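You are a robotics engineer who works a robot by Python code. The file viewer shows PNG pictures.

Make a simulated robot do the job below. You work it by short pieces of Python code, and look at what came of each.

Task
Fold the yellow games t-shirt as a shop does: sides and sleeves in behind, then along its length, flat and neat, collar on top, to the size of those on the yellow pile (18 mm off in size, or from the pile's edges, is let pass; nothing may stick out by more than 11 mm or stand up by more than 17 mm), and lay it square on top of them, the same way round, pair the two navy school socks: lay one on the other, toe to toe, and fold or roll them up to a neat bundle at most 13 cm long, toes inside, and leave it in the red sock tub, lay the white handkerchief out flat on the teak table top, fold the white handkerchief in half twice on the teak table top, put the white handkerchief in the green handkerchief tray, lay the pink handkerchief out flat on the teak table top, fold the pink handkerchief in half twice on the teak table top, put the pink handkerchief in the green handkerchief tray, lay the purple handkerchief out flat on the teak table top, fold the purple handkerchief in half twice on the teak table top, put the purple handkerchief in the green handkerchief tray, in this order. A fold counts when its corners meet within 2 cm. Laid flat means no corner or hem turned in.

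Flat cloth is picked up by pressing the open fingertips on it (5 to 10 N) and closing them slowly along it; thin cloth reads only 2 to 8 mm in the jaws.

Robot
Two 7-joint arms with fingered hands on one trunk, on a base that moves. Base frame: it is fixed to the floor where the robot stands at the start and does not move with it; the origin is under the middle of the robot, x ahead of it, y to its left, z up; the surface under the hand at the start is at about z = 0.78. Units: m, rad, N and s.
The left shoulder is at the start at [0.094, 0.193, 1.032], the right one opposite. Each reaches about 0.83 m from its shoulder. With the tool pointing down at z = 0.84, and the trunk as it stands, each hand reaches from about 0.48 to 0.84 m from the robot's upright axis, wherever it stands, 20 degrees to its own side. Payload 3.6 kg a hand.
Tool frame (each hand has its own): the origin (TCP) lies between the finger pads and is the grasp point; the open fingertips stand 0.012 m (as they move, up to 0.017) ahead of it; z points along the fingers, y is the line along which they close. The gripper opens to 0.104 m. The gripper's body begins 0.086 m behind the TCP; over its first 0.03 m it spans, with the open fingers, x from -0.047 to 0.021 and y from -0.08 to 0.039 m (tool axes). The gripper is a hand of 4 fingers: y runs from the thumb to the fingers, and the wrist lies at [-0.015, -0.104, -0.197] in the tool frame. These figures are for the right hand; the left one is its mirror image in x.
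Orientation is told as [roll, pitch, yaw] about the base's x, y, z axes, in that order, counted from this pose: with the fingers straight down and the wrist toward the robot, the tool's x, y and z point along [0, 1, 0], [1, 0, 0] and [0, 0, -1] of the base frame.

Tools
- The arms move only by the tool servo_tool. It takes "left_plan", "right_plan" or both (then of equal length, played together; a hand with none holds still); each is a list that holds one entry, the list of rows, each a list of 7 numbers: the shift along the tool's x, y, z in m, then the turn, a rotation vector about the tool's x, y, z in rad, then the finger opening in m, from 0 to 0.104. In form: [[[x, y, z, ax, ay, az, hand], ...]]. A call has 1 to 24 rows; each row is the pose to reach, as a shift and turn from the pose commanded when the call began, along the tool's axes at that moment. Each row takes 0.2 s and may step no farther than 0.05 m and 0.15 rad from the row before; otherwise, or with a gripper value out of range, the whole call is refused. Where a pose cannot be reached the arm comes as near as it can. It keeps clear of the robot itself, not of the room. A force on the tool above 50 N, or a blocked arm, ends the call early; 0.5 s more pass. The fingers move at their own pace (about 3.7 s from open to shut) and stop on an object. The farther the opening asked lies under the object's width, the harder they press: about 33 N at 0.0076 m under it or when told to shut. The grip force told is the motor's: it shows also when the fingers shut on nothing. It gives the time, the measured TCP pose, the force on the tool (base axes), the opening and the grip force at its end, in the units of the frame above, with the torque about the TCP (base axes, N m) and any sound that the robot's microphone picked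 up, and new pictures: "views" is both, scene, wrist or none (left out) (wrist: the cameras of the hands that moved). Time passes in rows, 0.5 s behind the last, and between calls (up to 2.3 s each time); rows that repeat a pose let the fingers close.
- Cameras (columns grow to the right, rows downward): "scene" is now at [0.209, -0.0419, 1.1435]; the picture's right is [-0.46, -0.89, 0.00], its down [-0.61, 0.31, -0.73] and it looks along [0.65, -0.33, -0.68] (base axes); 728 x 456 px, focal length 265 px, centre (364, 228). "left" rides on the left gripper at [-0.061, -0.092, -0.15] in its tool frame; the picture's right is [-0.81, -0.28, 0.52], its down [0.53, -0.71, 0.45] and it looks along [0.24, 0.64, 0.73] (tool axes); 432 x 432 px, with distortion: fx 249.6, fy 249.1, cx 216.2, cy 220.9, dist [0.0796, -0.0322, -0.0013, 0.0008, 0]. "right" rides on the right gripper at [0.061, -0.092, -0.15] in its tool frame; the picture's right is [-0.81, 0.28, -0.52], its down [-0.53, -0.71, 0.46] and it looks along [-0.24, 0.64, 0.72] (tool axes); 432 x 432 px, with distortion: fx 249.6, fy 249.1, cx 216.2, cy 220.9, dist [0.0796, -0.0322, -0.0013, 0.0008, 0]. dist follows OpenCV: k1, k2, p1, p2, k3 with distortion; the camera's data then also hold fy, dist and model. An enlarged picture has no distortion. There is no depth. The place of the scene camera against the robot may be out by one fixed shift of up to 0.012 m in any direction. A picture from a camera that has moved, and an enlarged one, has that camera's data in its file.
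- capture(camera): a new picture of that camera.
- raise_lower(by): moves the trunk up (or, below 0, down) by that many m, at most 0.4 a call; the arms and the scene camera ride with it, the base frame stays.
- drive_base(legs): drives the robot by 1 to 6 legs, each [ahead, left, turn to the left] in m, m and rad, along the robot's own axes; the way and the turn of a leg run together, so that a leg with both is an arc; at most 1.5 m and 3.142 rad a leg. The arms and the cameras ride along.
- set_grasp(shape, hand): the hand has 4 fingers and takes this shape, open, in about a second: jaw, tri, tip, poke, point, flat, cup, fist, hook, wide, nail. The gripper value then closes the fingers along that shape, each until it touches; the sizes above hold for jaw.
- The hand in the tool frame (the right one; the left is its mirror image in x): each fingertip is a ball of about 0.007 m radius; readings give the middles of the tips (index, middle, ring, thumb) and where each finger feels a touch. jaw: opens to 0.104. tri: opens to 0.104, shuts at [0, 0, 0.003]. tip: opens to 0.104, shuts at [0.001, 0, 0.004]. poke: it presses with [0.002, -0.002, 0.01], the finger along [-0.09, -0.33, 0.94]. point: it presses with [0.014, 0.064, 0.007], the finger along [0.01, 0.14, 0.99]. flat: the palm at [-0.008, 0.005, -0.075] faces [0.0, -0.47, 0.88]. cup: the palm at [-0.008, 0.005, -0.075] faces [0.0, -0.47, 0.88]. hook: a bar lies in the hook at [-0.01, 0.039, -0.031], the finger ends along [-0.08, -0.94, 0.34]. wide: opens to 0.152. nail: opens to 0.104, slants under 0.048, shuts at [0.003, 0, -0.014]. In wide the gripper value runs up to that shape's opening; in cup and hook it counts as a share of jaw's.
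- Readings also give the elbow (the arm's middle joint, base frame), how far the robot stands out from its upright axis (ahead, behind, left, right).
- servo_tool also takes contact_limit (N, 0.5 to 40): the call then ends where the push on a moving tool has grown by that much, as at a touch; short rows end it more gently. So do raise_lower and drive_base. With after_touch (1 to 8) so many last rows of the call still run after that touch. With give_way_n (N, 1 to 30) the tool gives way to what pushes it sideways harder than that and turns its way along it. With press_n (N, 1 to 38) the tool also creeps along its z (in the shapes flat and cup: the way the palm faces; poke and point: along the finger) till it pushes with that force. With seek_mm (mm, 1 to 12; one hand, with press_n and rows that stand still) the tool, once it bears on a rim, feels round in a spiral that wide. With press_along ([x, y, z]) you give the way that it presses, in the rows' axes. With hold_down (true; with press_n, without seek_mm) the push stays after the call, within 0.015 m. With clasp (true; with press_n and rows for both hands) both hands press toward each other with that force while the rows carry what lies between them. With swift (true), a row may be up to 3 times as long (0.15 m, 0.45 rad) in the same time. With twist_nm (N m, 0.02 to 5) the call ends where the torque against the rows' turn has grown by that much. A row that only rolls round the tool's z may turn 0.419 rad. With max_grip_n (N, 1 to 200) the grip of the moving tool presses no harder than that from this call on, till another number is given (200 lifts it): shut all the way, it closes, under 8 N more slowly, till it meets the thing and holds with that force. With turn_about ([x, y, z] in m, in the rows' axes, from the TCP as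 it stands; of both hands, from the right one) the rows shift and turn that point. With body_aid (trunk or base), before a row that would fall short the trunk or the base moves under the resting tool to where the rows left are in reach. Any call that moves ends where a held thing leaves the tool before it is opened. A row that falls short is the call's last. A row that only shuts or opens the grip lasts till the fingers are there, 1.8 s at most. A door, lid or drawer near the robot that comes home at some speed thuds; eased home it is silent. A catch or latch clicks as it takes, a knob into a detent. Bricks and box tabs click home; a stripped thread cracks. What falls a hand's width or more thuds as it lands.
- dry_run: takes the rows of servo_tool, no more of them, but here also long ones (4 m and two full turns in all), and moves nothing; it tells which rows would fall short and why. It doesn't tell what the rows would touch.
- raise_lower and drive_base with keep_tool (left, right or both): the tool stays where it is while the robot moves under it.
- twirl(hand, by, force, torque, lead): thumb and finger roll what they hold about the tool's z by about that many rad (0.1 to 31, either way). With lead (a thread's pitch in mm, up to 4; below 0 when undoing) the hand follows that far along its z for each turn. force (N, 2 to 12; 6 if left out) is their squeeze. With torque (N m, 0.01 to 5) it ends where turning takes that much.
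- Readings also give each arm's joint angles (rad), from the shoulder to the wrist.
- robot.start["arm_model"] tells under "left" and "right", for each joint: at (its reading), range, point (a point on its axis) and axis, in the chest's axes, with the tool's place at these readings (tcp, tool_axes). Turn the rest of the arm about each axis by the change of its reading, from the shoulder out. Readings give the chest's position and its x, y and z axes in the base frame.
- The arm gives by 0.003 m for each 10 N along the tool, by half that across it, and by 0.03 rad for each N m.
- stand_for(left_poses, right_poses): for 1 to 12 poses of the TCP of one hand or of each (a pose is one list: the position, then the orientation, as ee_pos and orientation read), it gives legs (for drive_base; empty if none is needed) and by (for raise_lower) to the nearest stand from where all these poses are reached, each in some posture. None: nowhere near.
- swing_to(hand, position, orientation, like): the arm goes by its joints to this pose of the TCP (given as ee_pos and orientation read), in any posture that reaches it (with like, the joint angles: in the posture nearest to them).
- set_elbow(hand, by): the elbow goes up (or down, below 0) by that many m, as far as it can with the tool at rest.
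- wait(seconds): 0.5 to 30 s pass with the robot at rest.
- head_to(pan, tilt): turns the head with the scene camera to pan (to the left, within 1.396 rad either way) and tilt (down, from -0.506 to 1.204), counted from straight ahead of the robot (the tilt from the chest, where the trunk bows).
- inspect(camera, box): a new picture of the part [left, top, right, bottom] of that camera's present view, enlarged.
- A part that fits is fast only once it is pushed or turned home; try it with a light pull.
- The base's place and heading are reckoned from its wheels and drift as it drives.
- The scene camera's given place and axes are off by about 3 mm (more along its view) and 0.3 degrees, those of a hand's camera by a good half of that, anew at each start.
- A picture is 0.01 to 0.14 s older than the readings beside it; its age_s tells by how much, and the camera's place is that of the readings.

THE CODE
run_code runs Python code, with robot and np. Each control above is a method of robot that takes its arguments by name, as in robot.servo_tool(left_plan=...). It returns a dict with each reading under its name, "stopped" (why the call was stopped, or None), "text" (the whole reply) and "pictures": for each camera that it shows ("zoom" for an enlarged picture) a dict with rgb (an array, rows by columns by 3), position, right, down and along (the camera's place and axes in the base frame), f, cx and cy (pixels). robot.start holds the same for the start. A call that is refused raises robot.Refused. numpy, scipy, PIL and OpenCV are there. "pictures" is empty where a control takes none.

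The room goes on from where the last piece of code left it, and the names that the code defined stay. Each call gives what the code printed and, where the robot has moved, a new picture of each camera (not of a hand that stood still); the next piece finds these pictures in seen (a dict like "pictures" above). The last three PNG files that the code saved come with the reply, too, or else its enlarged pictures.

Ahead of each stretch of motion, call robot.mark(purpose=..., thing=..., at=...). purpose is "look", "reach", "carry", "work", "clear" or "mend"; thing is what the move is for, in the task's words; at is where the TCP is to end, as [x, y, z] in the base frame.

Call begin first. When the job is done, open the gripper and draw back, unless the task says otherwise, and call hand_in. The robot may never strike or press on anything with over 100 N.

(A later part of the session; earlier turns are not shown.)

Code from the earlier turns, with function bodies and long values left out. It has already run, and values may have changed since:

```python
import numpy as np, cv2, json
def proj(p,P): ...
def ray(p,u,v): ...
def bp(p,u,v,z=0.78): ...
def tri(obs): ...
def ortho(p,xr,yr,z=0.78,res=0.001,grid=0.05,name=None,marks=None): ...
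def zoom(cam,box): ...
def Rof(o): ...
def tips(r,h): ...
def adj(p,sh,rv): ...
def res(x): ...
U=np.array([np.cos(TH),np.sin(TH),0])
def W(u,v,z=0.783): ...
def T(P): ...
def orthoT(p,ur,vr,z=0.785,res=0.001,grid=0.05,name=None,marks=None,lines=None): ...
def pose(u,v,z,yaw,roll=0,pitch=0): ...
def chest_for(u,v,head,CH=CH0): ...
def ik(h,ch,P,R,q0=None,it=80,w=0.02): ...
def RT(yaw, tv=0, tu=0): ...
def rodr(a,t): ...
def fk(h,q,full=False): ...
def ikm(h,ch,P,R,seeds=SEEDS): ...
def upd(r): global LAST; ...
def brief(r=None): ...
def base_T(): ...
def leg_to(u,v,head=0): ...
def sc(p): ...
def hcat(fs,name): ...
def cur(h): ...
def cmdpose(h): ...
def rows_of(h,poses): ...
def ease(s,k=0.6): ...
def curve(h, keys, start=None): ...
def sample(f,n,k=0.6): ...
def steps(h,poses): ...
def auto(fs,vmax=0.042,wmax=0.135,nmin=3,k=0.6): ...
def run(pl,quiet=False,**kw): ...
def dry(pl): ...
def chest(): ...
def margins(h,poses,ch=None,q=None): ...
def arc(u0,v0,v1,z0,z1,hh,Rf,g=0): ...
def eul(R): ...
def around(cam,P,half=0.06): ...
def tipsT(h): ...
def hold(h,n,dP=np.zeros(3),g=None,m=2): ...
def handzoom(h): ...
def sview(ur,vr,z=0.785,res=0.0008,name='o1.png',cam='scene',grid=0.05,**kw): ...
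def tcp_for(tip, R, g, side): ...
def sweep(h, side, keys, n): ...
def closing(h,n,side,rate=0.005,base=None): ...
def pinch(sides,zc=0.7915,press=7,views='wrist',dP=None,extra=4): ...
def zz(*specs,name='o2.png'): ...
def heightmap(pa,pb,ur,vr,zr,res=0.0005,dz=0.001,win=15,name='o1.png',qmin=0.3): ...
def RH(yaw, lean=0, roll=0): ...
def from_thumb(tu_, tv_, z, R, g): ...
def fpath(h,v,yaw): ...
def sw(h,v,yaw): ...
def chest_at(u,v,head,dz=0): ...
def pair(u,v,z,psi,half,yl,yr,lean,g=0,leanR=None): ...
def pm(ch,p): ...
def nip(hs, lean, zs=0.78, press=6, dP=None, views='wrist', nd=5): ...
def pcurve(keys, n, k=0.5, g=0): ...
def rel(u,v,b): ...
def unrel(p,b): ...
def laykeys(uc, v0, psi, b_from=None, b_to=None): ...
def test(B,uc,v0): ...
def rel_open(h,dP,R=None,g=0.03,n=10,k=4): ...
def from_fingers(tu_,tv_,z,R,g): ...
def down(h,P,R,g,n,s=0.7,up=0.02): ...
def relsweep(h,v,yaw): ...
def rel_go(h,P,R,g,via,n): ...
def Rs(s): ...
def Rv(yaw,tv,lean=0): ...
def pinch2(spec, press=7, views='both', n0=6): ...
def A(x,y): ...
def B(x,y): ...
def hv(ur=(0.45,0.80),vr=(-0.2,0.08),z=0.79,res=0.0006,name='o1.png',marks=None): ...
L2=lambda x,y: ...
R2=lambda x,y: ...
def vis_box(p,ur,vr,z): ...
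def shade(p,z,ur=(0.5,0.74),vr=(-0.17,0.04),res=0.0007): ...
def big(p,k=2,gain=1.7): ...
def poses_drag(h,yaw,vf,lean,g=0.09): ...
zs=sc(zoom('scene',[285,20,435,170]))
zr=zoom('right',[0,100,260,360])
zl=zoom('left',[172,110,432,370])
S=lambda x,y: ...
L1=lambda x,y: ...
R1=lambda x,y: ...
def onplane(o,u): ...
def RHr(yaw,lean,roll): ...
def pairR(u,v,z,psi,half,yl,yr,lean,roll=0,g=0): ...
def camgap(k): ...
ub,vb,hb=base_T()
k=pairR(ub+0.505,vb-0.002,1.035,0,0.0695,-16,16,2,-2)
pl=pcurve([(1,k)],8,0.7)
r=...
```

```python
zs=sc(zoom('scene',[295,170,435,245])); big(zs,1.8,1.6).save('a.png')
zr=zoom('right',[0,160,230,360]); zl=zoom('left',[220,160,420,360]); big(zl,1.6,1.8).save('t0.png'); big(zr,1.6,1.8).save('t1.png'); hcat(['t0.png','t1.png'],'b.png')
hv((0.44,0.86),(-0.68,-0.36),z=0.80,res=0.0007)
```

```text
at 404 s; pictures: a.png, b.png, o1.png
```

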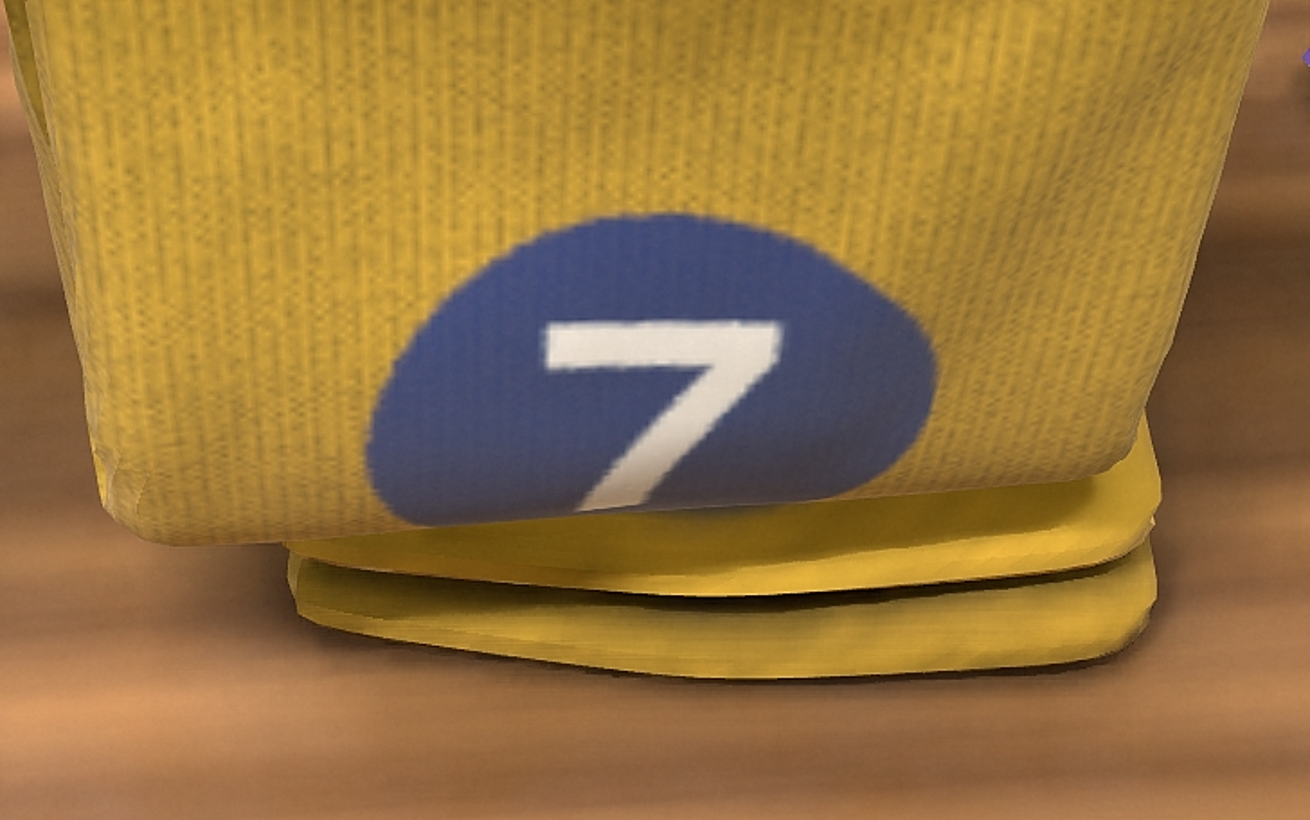

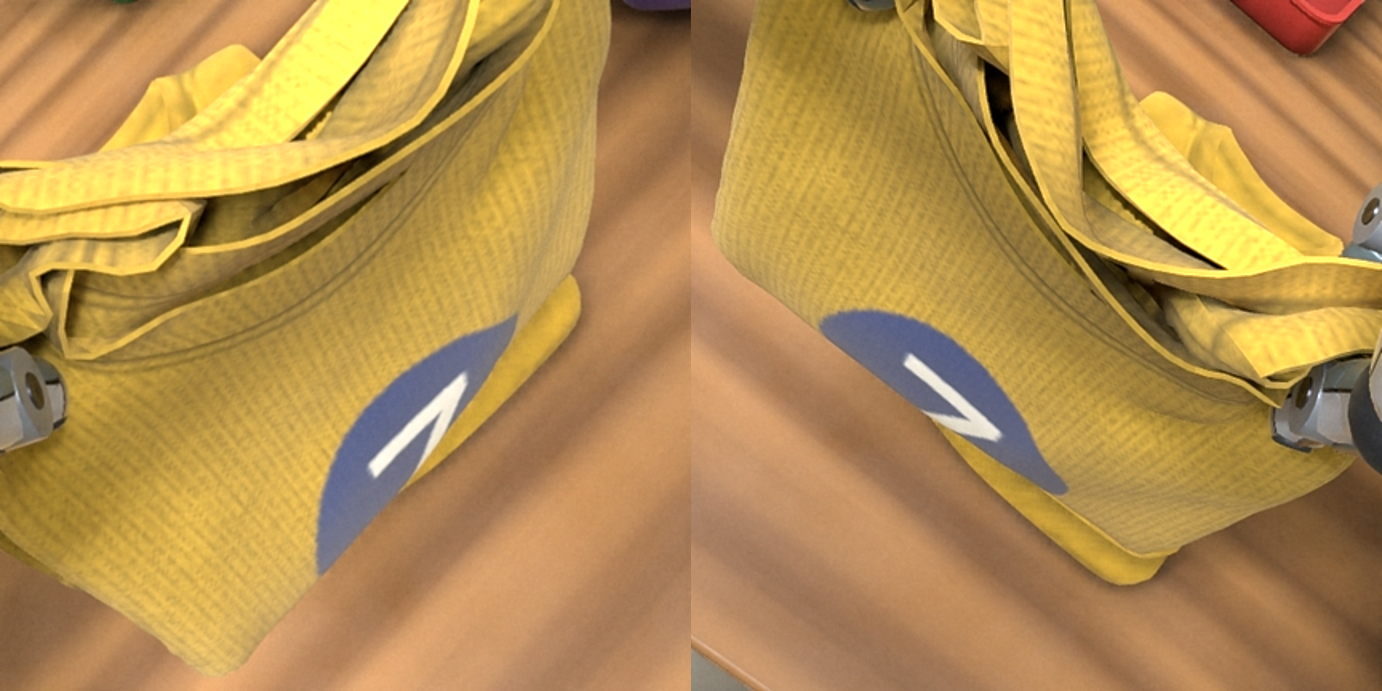

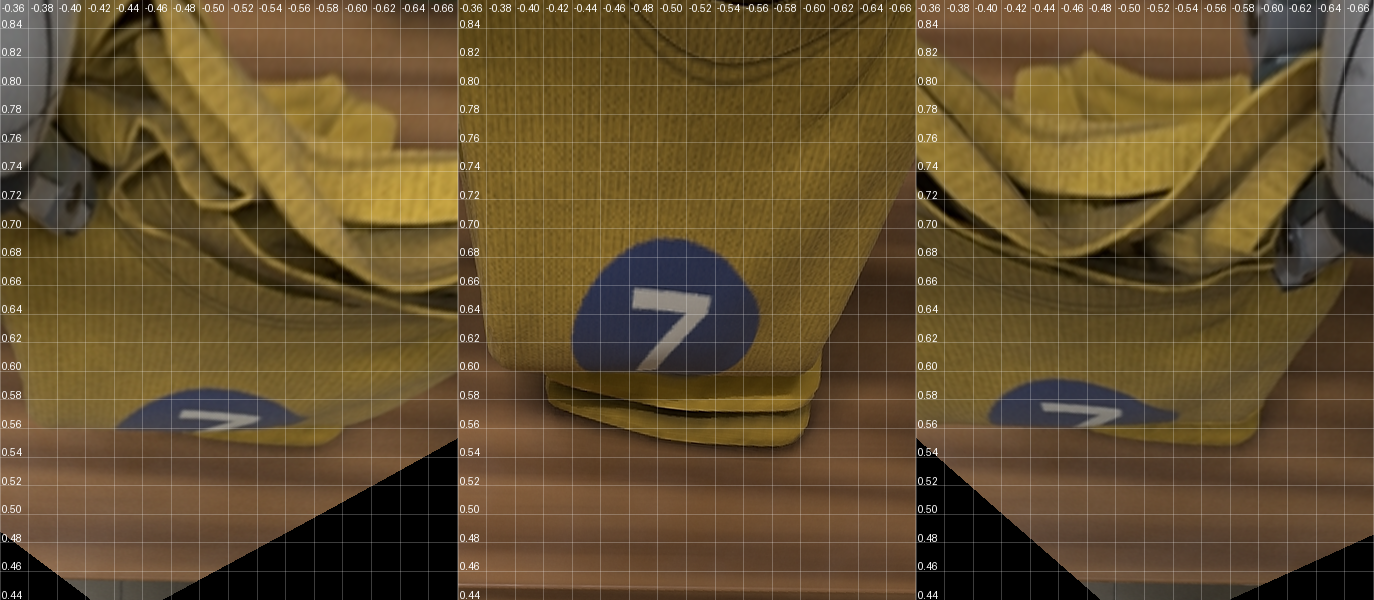

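```python
S=lambda x,y:(zs,x/1.8,y/1.8); L1=lambda x,y:(zl,x/1.6,y/1.6); R1=lambda x,y:(zr,(x-691)/1.6,y/1.6)
for n,obs in dict(rtip=[L1(158,78),R1(1343,238)],nr=[S(1160,497),L1(574,278),R1(1163,565)],bl=[S(125,530),L1(220,674),R1(722,250)],br=[S(1128,455),L1(585,240),R1(1140,557)],s7l=[S(545,325),L1(368,466),R1(912,355)]).items():
    X,e=tri(obs); print(n,np.round(T(X),4),np.round(e,4))
for n,o in dict(rtip=L1(158,78),rsh=L1(243,45),ltip=R1(1230,127),lsh=R1(1155,92)).items(): print(n,np.round(T(bp(*o,0.82)),4),np.round(T(bp(*o,0.812)),4))
for n,o in dict(nl=S(287,545),nr=S(1160,497),nm=S(720,596)).items(): print(n,np.round(T(bp(*o,0.812)),4),np.round(T(bp(*o,0.806)),4))
for n,o in dict(nl=S(297,610),nr=S(1155,600),nm=S(740,678)).items(): print('low',n,np.round(T(bp(*o,0.79)),4),np.round(T(bp(*o,0.785)),4))
```

```text
rtip [ 0.7782 -0.5848  0.8309] [0.0019 0.0019]
nr [ 0.5517 -0.5907  0.8423] [0.0055 0.0087 0.0035]
bl [ 0.5393 -0.3978  0.8805] [0.0033 0.0008 0.0028]
br [ 0.5418 -0.5808  0.8733] [0.0018 0.0025 0.0029]
s7l [ 0.5328 -0.4744  0.9259] [0.0014 0.0017 0.0003]
rtip [ 0.7858 -0.5884  0.82  ] [ 0.7932 -0.5916  0.812 ]
rsh [ 0.755  -0.6274  0.82  ] [ 0.7617 -0.6315  0.812 ]
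ltip [ 0.805  -0.4847  0.82  ] [ 0.8131 -0.4838  0.812 ]
lsh [ 0.7871 -0.436   0.82  ] [ 0.7947 -0.434   0.812 ]
nl [ 0.5882 -0.4225  0.812 ] [ 0.5932 -0.4219  0.806 ]
nr [ 0.5799 -0.6076  0.812 ] [ 0.5849 -0.6098  0.806 ]
nm [ 0.5641 -0.5109  0.812 ] [ 0.5688 -0.5117  0.806 ]
low nl [ 0.5881 -0.4221  0.79  ] [ 0.5922 -0.4217  0.785 ]
low nr [ 0.5693 -0.6075  0.79  ] [ 0.5731 -0.6092  0.785 ]
low nm [ 0.5588 -0.515   0.79  ] [ 0.5625 -0.5156  0.785 ]
at 404 s; pictures: none, as the robot has not moved
```

```python
k1=pairR(0.549,-0.515,1.02,-9,0.070,-16,16,1,-3); k2=pairR(0.548,-0.520,0.991,-10,0.070,-16,16,0,-3)
pl=pcurve([(0.55,k1),(1,k2)],6,0.8); r=dry(pl)
if r['text'].startswith('every'):
    r=run(pl,views='both')
    zs=sc(zoom('scene',[300,175,440,265])); big(zs,1.5,1.6).save('a.png')
    zr=zoom('right',[0,130,260,390]); zl=zoom('left',[172,130,432,390]); big(zl,1.5,1.8).save('t0.png'); big(zr,1.5,1.8).save('t1.png'); hcat(['t0.png','t1.png'],'b.png')
    hv((0.44,0.86),(-0.68,-0.36),z=0.825,res=0.0007)
```

```text
every row is in reach
left fingertips at the last pose, as now bent (base frame): [[0.424, -0.599, 0.987], [0.433, -0.58, 0.987], [0.438, -0.566, 0.99], [0.413, -0.584, 0.992]]
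right fingertips at the last pose, as now bent (base frame): [[0.366, -0.705, 0.987], [0.364, -0.723, 0.985], [0.353, -0.737, 0.989], [0.349, -0.708, 0.987]]
t 405.5 stopped None
  left T [ 0.5599 -0.4513  0.9913] ori [ -2.8   0.  -25.7] F [0.0, -0.6, 0.1] open 0.0043 grip 33.4 q [2.299, 0.723, -1.489, 2.072, 1.234, -1.311, 1.086]
  right T [ 0.5359 -0.5884  0.9905] ori [ 3.1 -0.3  6.2] F [-0.7, 0.7, 0.2] open 0.0 grip 33.1 q [2.053, 0.824, -1.194, 2.166, 1.147, -1.515, 1.08]
  > left joints allow a turn about the tool's z of: [3.491, -2.618]
  > right joints allow a turn about the tool's z of: [2.618, -3.665]
  err left [-0.0003 -0.0002  0.0003] 0.006
  err right [ 0.      0.0006 -0.0005] 0.006
at 406 s; pictures: scene, right, left, a.png, b.png, o1.png
```

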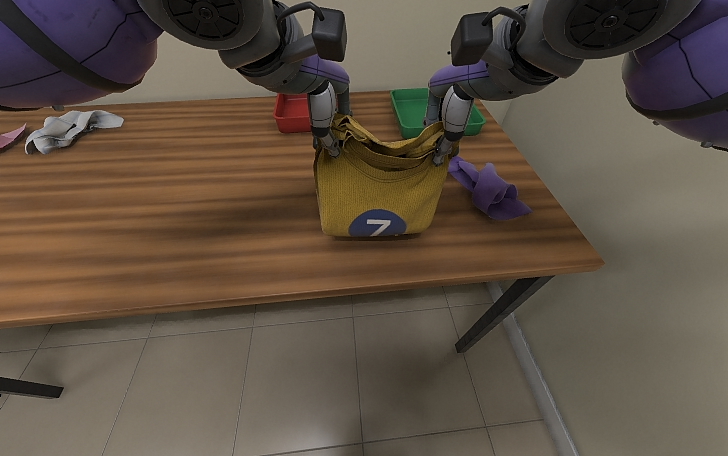

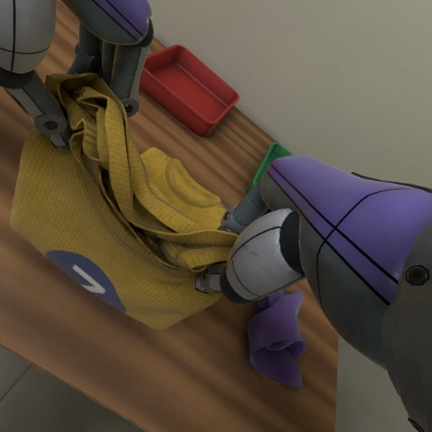

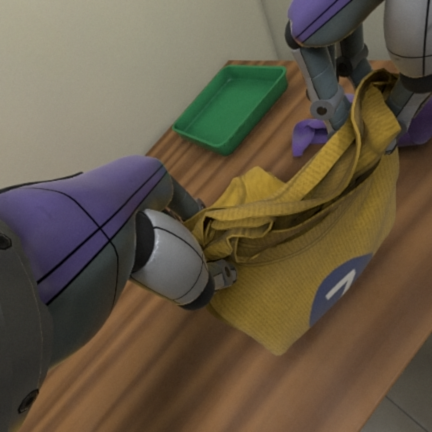

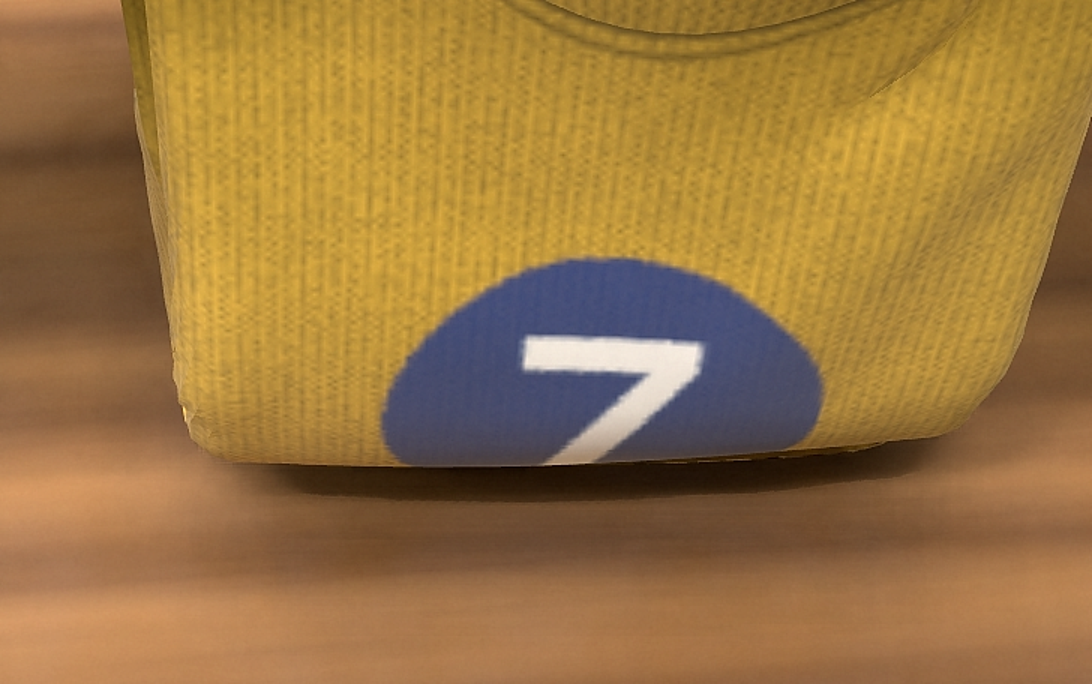

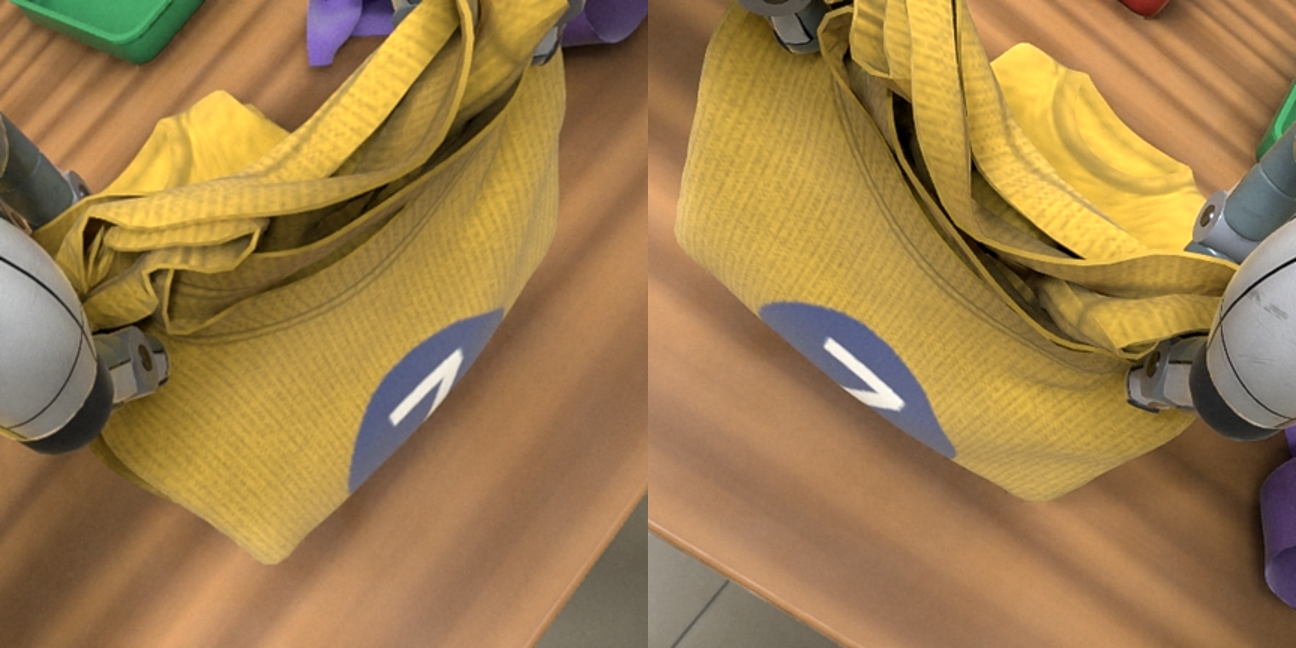

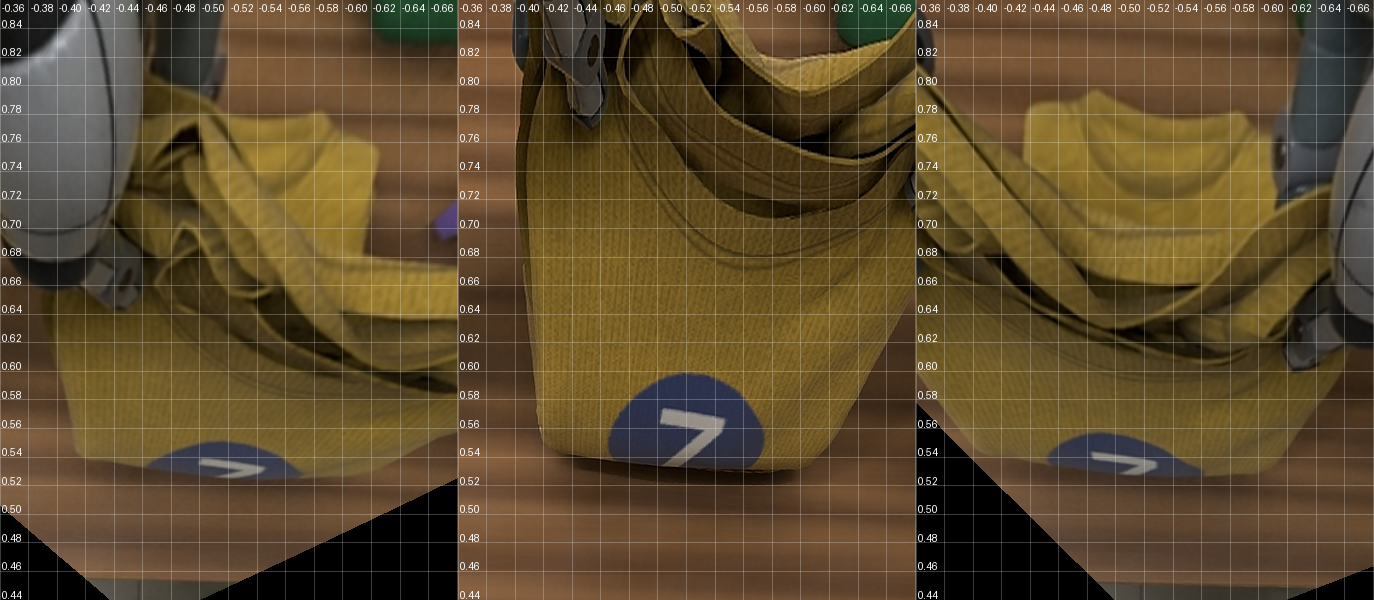

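```python
r=upd(robot.drive_base(legs=[[0.098,0.003,0]])); print(base_T(),T(cur('left')[0]),T(cur('right')[0]))
k1=pairR(0.692,-0.529,0.94,-8,0.0705,-13,13,-15,-6); k2=pairR(0.722,-0.532,0.872,-7.5,0.071,-11,11,-28,-9)
pl=pcurve([(0.5,k1),(1,k2)],9,0.4); print(camgap(k1),camgap(k2)); r=dry(pl)
if r['text'].startswith('every'):
    r=run(pl,views='both')
    zs=sc(zoom('scene',[290,170,470,320])); big(zs,1.5,1.4).save('a.png')
    zz(('right',[0,0,432,432]),('left',[0,0,432,432]))
    hv((0.50,0.86),(-0.68,-0.36),z=0.83,res=0.0007)
```

```text
(np.float64(0.14406072295412875), np.float64(-0.44754564918221895), np.float64(-6.344283553510531)) [ 0.65322562 -0.45873324  0.9913    ] [ 0.62908898 -0.59577222  0.9909    ]
0.074 0.072
every row is in reach
left fingertips at the last pose, as now bent (base frame): [[0.585, -0.652, 0.862], [0.592, -0.633, 0.863], [0.595, -0.619, 0.867], [0.576, -0.642, 0.875]]
right fingertips at the last pose, as now bent (base frame): [[0.53, -0.765, 0.865], [0.526, -0.782, 0.862], [0.517, -0.797, 0.867], [0.515, -0.768, 0.873]]
t 409.8 stopped None
  left T [ 0.7313 -0.4613  0.872 ] ori [ -9.2  27.8 -18.4] F [0.1, -0.6, 0.7] open 0.0022 grip 33.1 q [2.091, 0.417, -1.552, 1.258, 1.539, -1.351, 0.717]
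  right T [ 0.7129 -0.6024  0.8715] ori [ 8.9 28.   3.5] F [0.0, 0.4, 0.8] open 0.0 grip 33.1 q [1.925, 0.496, -1.272, 1.318, 1.351, -1.51, 0.689]
  > left joints allow a turn about the tool's z of: [1.222, -1.222]
  > right joints allow a turn about the tool's z of: [1.396, -1.222]
  err left [0.     0.0003 0.    ] 0.006
  err right [ 0.0001  0.     -0.0005] 0.002
at 410 s; pictures: scene, right, left, a.png, o2.png, o1.png
```

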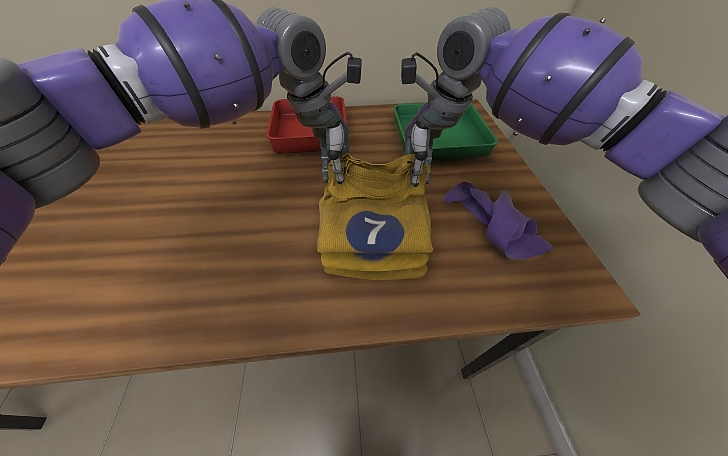

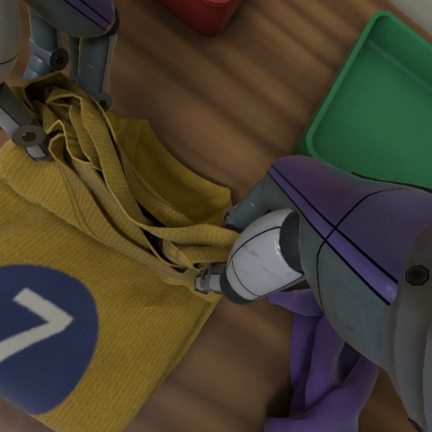

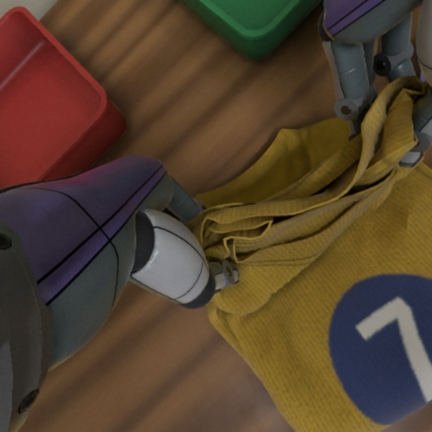

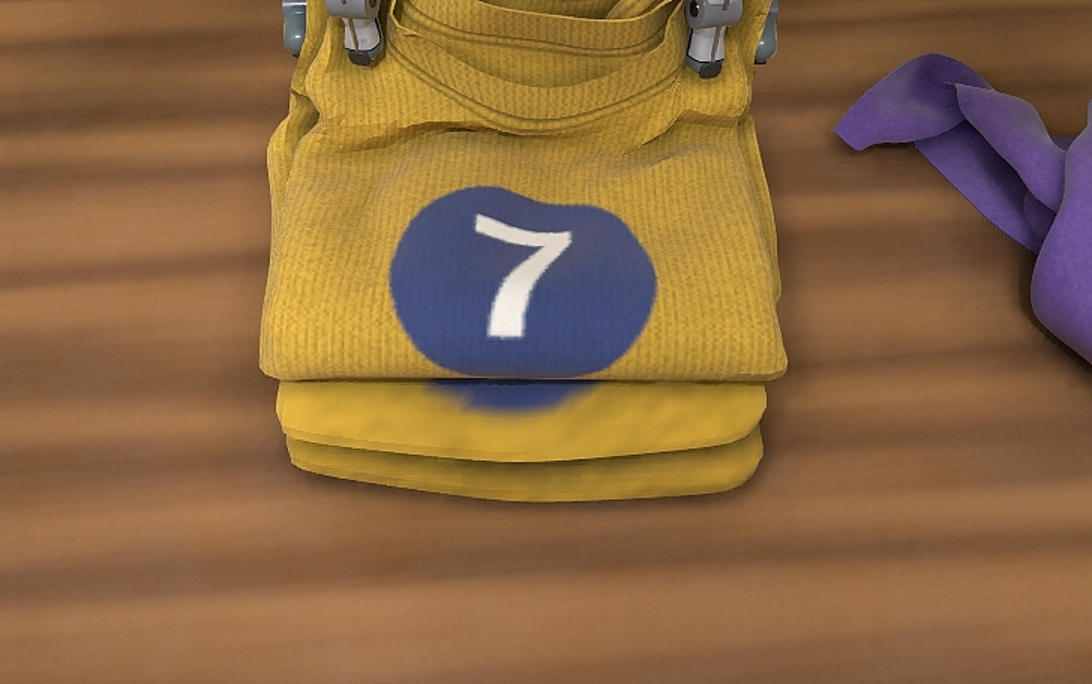

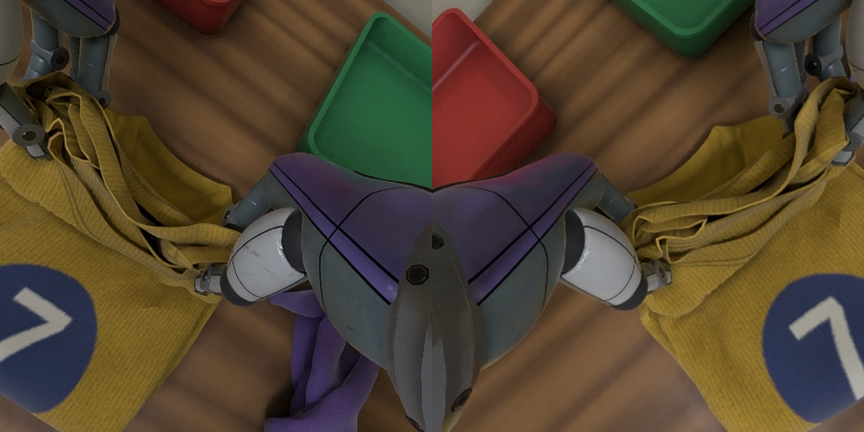

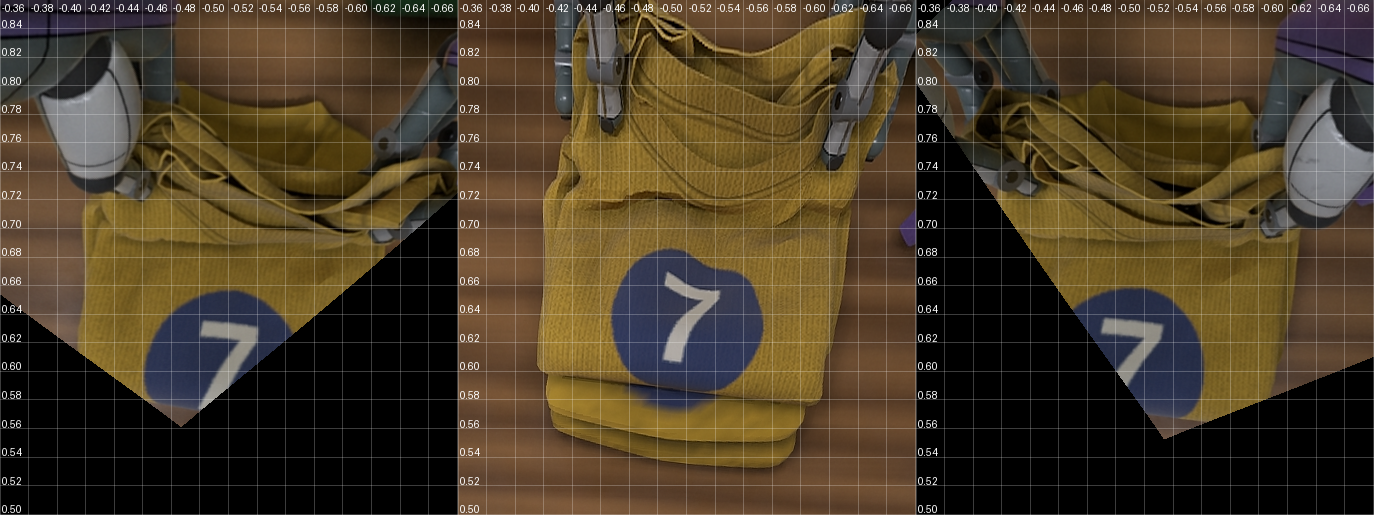

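```python
robot.mark(purpose='mend',thing='yellow games t-shirt',at=list(W(0.676,-0.598,0.872)))
k1=pairR(0.692,-0.529,0.945,-8,0.0705,-13,13,-15,-6); k2=pairR(0.645,-0.529,0.998,-9.5,0.070,-16,16,0,-3)
pl=pcurve([(0.5,k1),(1,k2)],8,0.4); r=dry(pl)
if r['text'].startswith('every'):
    run(pl,quiet=True)
    r=upd(robot.drive_base(legs=[[-0.14,0.0,0]])); print(base_T(),T(cur('left')[0]),T(cur('right')[0]))
    m=(T(cur('left')[0])+T(cur('right')[0]))/2
    k=pairR(0.512,-0.5155,0.972,-9.5,0.070,-16,16,0,-3)
    r=run(pcurve([(1,k)],3,0.5),views='both')
    hv((0.44,0.86),(-0.68,-0.36),z=0.81,res=0.0007)
```

```text
every row is in reach
left fingertips at the last pose, as now bent (base frame): [[0.514, -0.633, 0.994], [0.52, -0.62, 0.993], [0.528, -0.601, 0.997], [0.502, -0.62, 0.998]]
right fingertips at the last pose, as now bent (base frame): [[0.457, -0.74, 0.994], [0.455, -0.758, 0.992], [0.445, -0.773, 0.996], [0.44, -0.744, 0.995]]
(np.float64(0.008740912208762676), np.float64(-0.4321694071238254), np.float64(-6.57346667156286)) [ 0.51910661 -0.44468292  0.9989    ] [ 0.49633652 -0.58289773  0.9983    ]
t 415.9 stopped None
  left T [ 0.5238 -0.4466  0.9717] ori [ -3.    0.3 -25.8] F [0.4, -0.4, 0.2] open 0.002 grip 33.2 q [2.246, 0.712, -1.496, 2.051, 1.187, -1.29, 1.08]
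  right T [ 0.5008 -0.5844  0.9719] ori [3.  0.2 6.3] F [-0.5, -0.1, -0.1] open 0.0 grip 33.2 q [2.014, 0.827, -1.213, 2.14, 1.11, -1.478, 1.054]
  > left joints allow a turn about the tool's z of: [3.491, -2.618]
  > right joints allow a turn about the tool's z of: [2.618, -3.665]
  err left [ 0.0002 -0.0001 -0.0003] 0.008
  err right [ 0.0003  0.0002 -0.0001] 0.004
at 417 s; pictures: scene, right, left, o1.png
```

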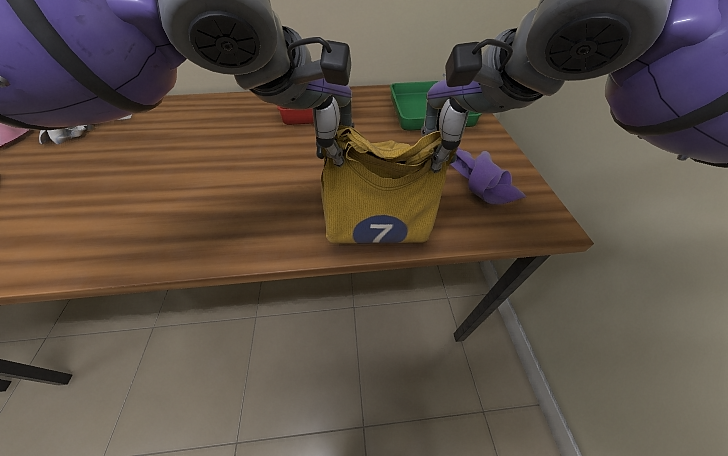

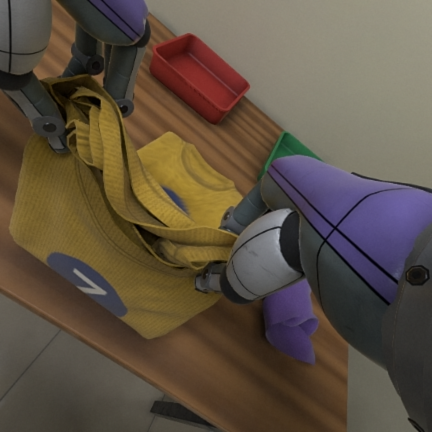

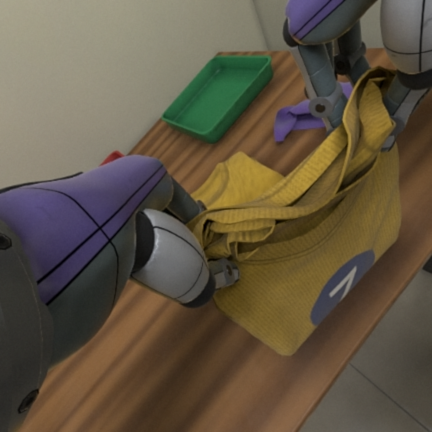

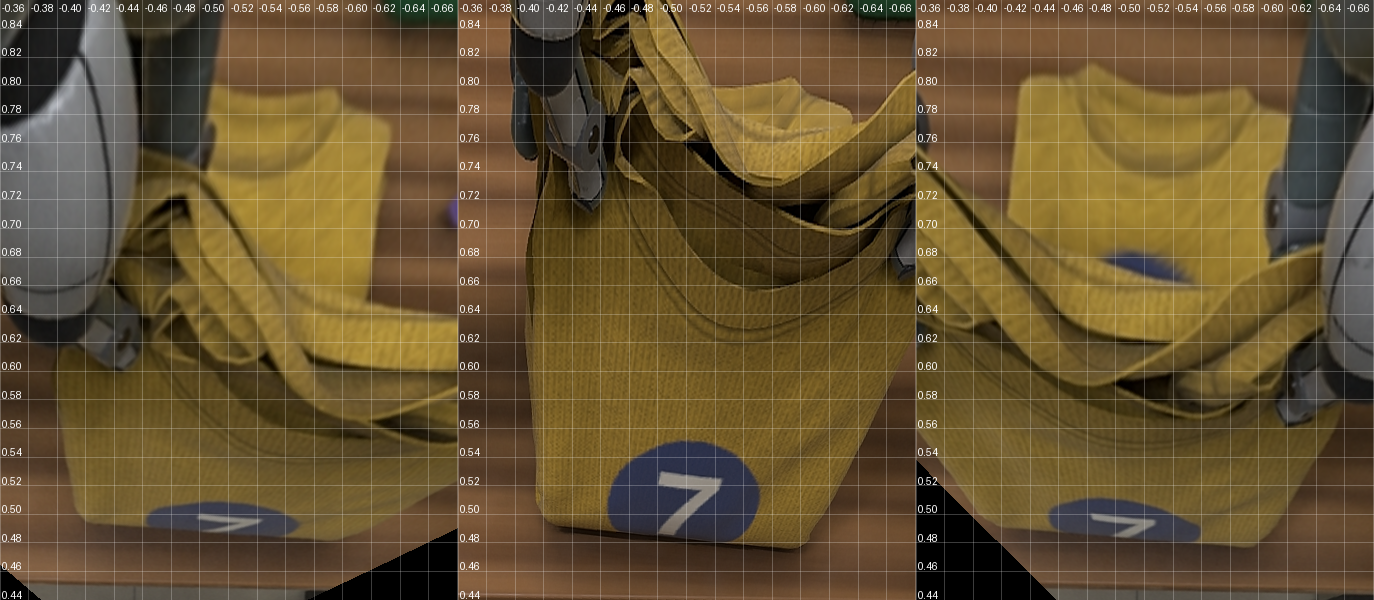

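```python
robot.mark(purpose='carry',thing='yellow games t-shirt',at=list(W(0.674,-0.598,0.872)))
r=upd(robot.drive_base(legs=[[0.10,0.003,0]])); print(base_T(),T(cur('left')[0]),T(cur('right')[0]))
k1=pairR(0.652,-0.526,0.932,-8,0.0705,-13,13,-15,-6); k2=pairR(0.682,-0.528,0.872,-7.5,0.071,-11,11,-30,-9)
pl=pcurve([(0.5,k1),(1,k2)],8,0.4); r=dry(pl)
if r['text'].startswith('every'):
    r=run(pl,views='both')
    zs=sc(zoom('scene',[290,150,470,300])); big(zs,1.5,1.4).save('a.png')
    hv((0.50,0.86),(-0.68,-0.36),z=0.83,res=0.0007)
```

```text
(np.float64(0.10806939722815308), np.float64(-0.4365182073897304), np.float64(-6.630762451075943)) [ 0.62151586 -0.45523163  0.9713    ] [ 0.5980603  -0.59322253  0.9715    ]
every row is in reach
left fingertips at the last pose, as now bent (base frame): [[0.546, -0.637, 0.862], [0.551, -0.624, 0.862], [0.557, -0.604, 0.868], [0.536, -0.629, 0.874]]
right fingertips at the last pose, as now bent (base frame): [[0.492, -0.75, 0.866], [0.487, -0.767, 0.862], [0.478, -0.782, 0.868], [0.477, -0.753, 0.874]]
t 420.5 stopped None
  left T [ 0.6905 -0.4579  0.8724] ori [ -9.1  29.8 -18.5] F [0.1, -0.3, 0.3] open 0.0018 grip 32.9 q [2.091, 0.386, -1.543, 1.208, 1.557, -1.388, 0.696]
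  right T [ 0.6723 -0.5979  0.8725] ori [ 9.2 29.8  3.7] F [-0.4, 0.5, 0.1] open 0.0 grip 33.2 q [1.936, 0.48, -1.272, 1.276, 1.377, -1.532, 0.665]
  > left joints allow a turn about the tool's z of: [1.047, -1.222]
  > right joints allow a turn about the tool's z of: [1.396, -1.222]
  err left [-0.0008 -0.0003  0.0004] 0.004
  err right [-0.0005  0.0005  0.0005] 0.005
at 421 s; pictures: scene, right, left, a.png, o1.png
```

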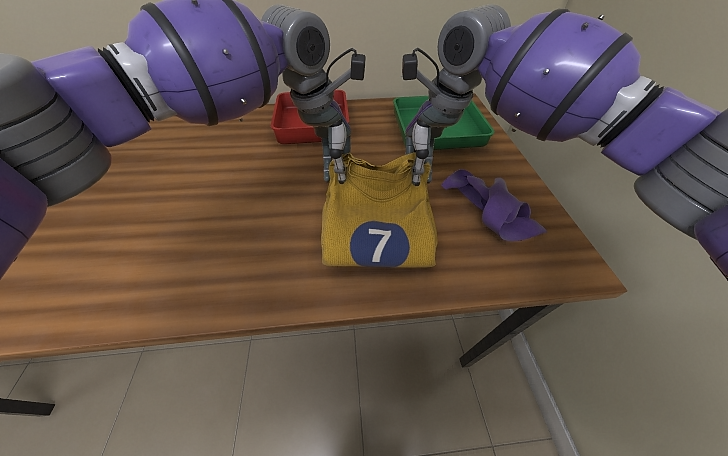

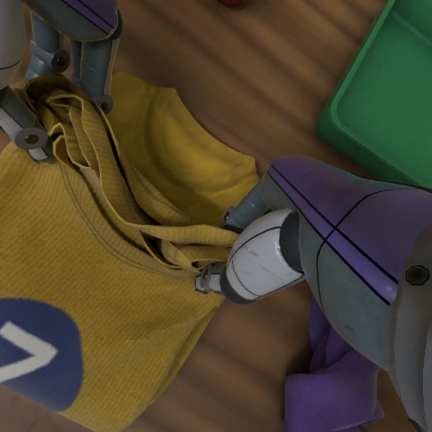

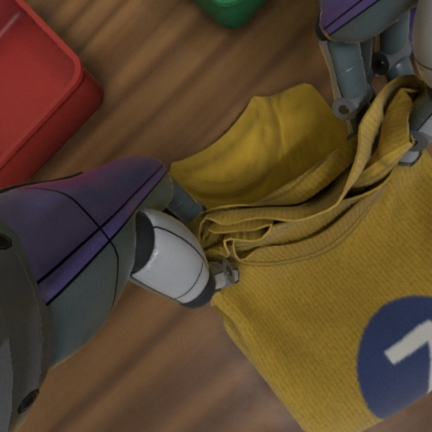

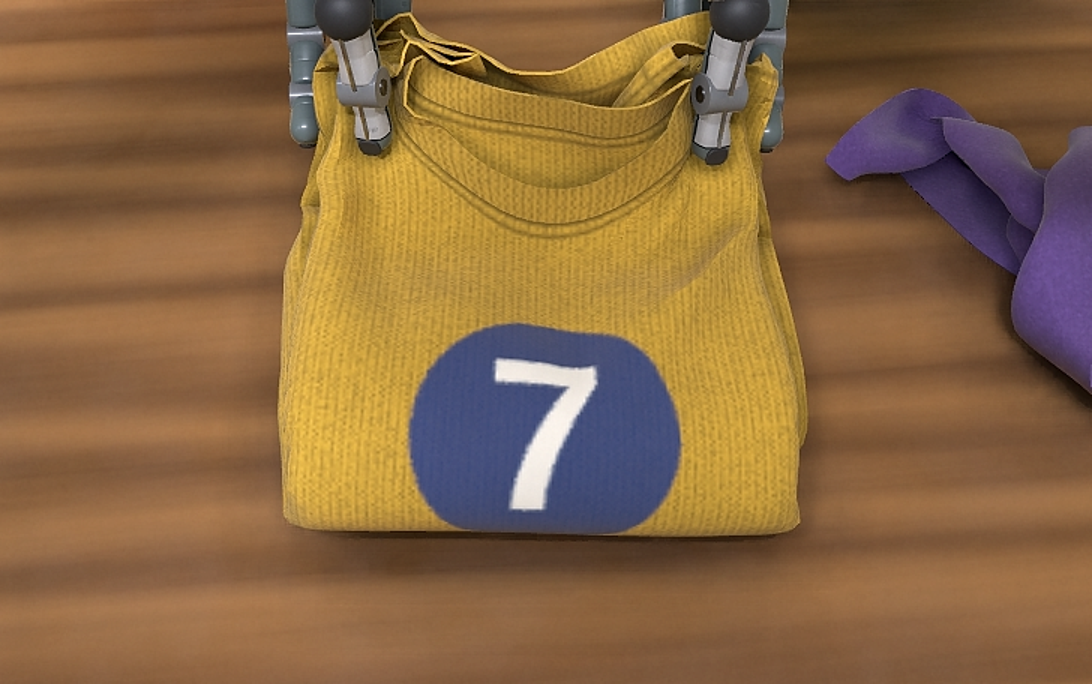

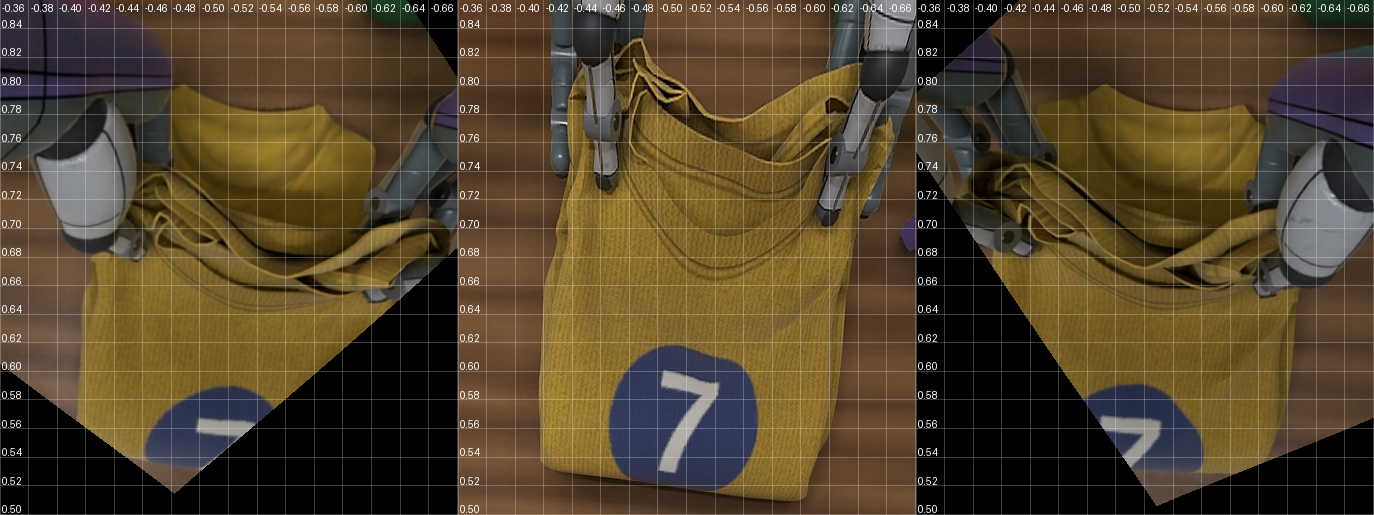

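```python
k=pairR(0.698,-0.530,0.856,-7.5,0.071,-11,11,-32,-9)
pl=pcurve([(1,k)],3,0.4)
for h,yaw,rl in (('left',-7.5-11,-9),('right',-7.5+11,9)):
    P,R,_=k[h]; t0=P+R@np.array([0,-0.006,0.001]); u0,v0,z0=T(t0); print(h,u0,v0,z0)
    ax=lambda d,z:W(u0+d*np.cos(0.12),v0-d*np.sin(0.12),z)
    f=curve(h,[(0.3,ax(0.002,z0+0.005),RH(yaw,-20,rl*0.8),0.027),(0.62,ax(0.016,0.865),RH(yaw,-6,rl*0.55),0.054),(1,ax(0.048,0.858),RH(yaw,6,rl*0.4),0.072)],start=(t0,R,0.0))
    for i in range(15):
        p,R_,g_=f((i+1)/15); pl[h].append((tcp_for(p,R_,g_,-1),R_,max(g_,0.013)))
    print(h,steps(h,pl[h]),np.round([T(p+R_@np.array([0,(g_+0.014)/2,0.0035])) for p,R_,g_ in pl[h][3::2]],3))
print([camgap({h:pl[h][i] for h in pl}) for i in range(0,18,3)])
r=dry(pl)
if r['text'].startswith('every'):
    robot.mark(purpose='carry',thing='yellow games t-shirt',at=list(pl['right'][-1][0]))
    r=run(pl,views='both')
    zs=sc(zoom('scene',[290,130,470,290])); big(zs,1.5,1.4).save('a.png')
    hv((0.50,0.86),(-0.68,-0.36),z=0.84,res=0.0007)
```

```text
left 0.7018960299072303 -0.4579751519919277 0.8583419083685616
left (np.float64(0.009415549527726698), np.float64(0.05155543276637815)) [[ 0.721 -0.464  0.848]
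 [ 0.731 -0.467  0.849]
 [ 0.744 -0.471  0.85 ]
 [ 0.76  -0.476  0.852]
 [ 0.779 -0.481  0.857]
 [ 0.795 -0.484  0.861]
 [ 0.812 -0.487  0.864]
 [ 0.831 -0.491  0.867]]
right 0.6831218735222848 -0.6005790275658224 0.8583419083685616
right (np.float64(0.00937665333595585), np.float64(0.05155543276637815)) [[ 0.704 -0.599  0.848]
 [ 0.713 -0.599  0.849]
 [ 0.727 -0.598  0.85 ]
 [ 0.744 -0.598  0.852]
 [ 0.764 -0.598  0.857]
 [ 0.78  -0.599  0.861]
 [ 0.797 -0.6    0.864]
 [ 0.816 -0.601  0.867]]
[0.069, 0.067, 0.067, 0.066, 0.066, 0.067]
every row is in reach
left fingertips at the last pose, as now bent (base frame): [[0.64, -0.684, 0.862], [0.645, -0.671, 0.861], [0.65, -0.65, 0.864], [0.626, -0.672, 0.864]]
right fingertips at the last pose, as now bent (base frame): [[0.59, -0.784, 0.862], [0.588, -0.802, 0.86], [0.576, -0.816, 0.863], [0.573, -0.787, 0.861]]
t 424.8 stopped None
  left T [ 0.7898 -0.4766  0.8654] ori [ -3.4  -5.4 -18.6] F [-0.2, -0.5, 0.1] open 0.0725 grip 0.0 q [2.039, 0.452, -1.606, 1.365, 0.972, -0.916, 0.93]
  right T [ 0.773  -0.6038  0.8659] ori [ 3.3 -5.9  3.6] F [-1.1, 0.0, -0.1] open 0.0713 grip 0.1 q [1.866, 0.552, -1.335, 1.435, 0.864, -1.026, 0.81]
  > left joints allow a turn about the tool's z of: [1.222, -1.571]
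  > right joints allow a turn about the tool's z of: [1.571, -1.396]
  err left [-0.0001  0.0004 -0.0006] 0.011
  err right [-0.0001  0.0002 -0.0001] 0.005
at 425 s; pictures: scene, right, left, a.png, o1.png
```

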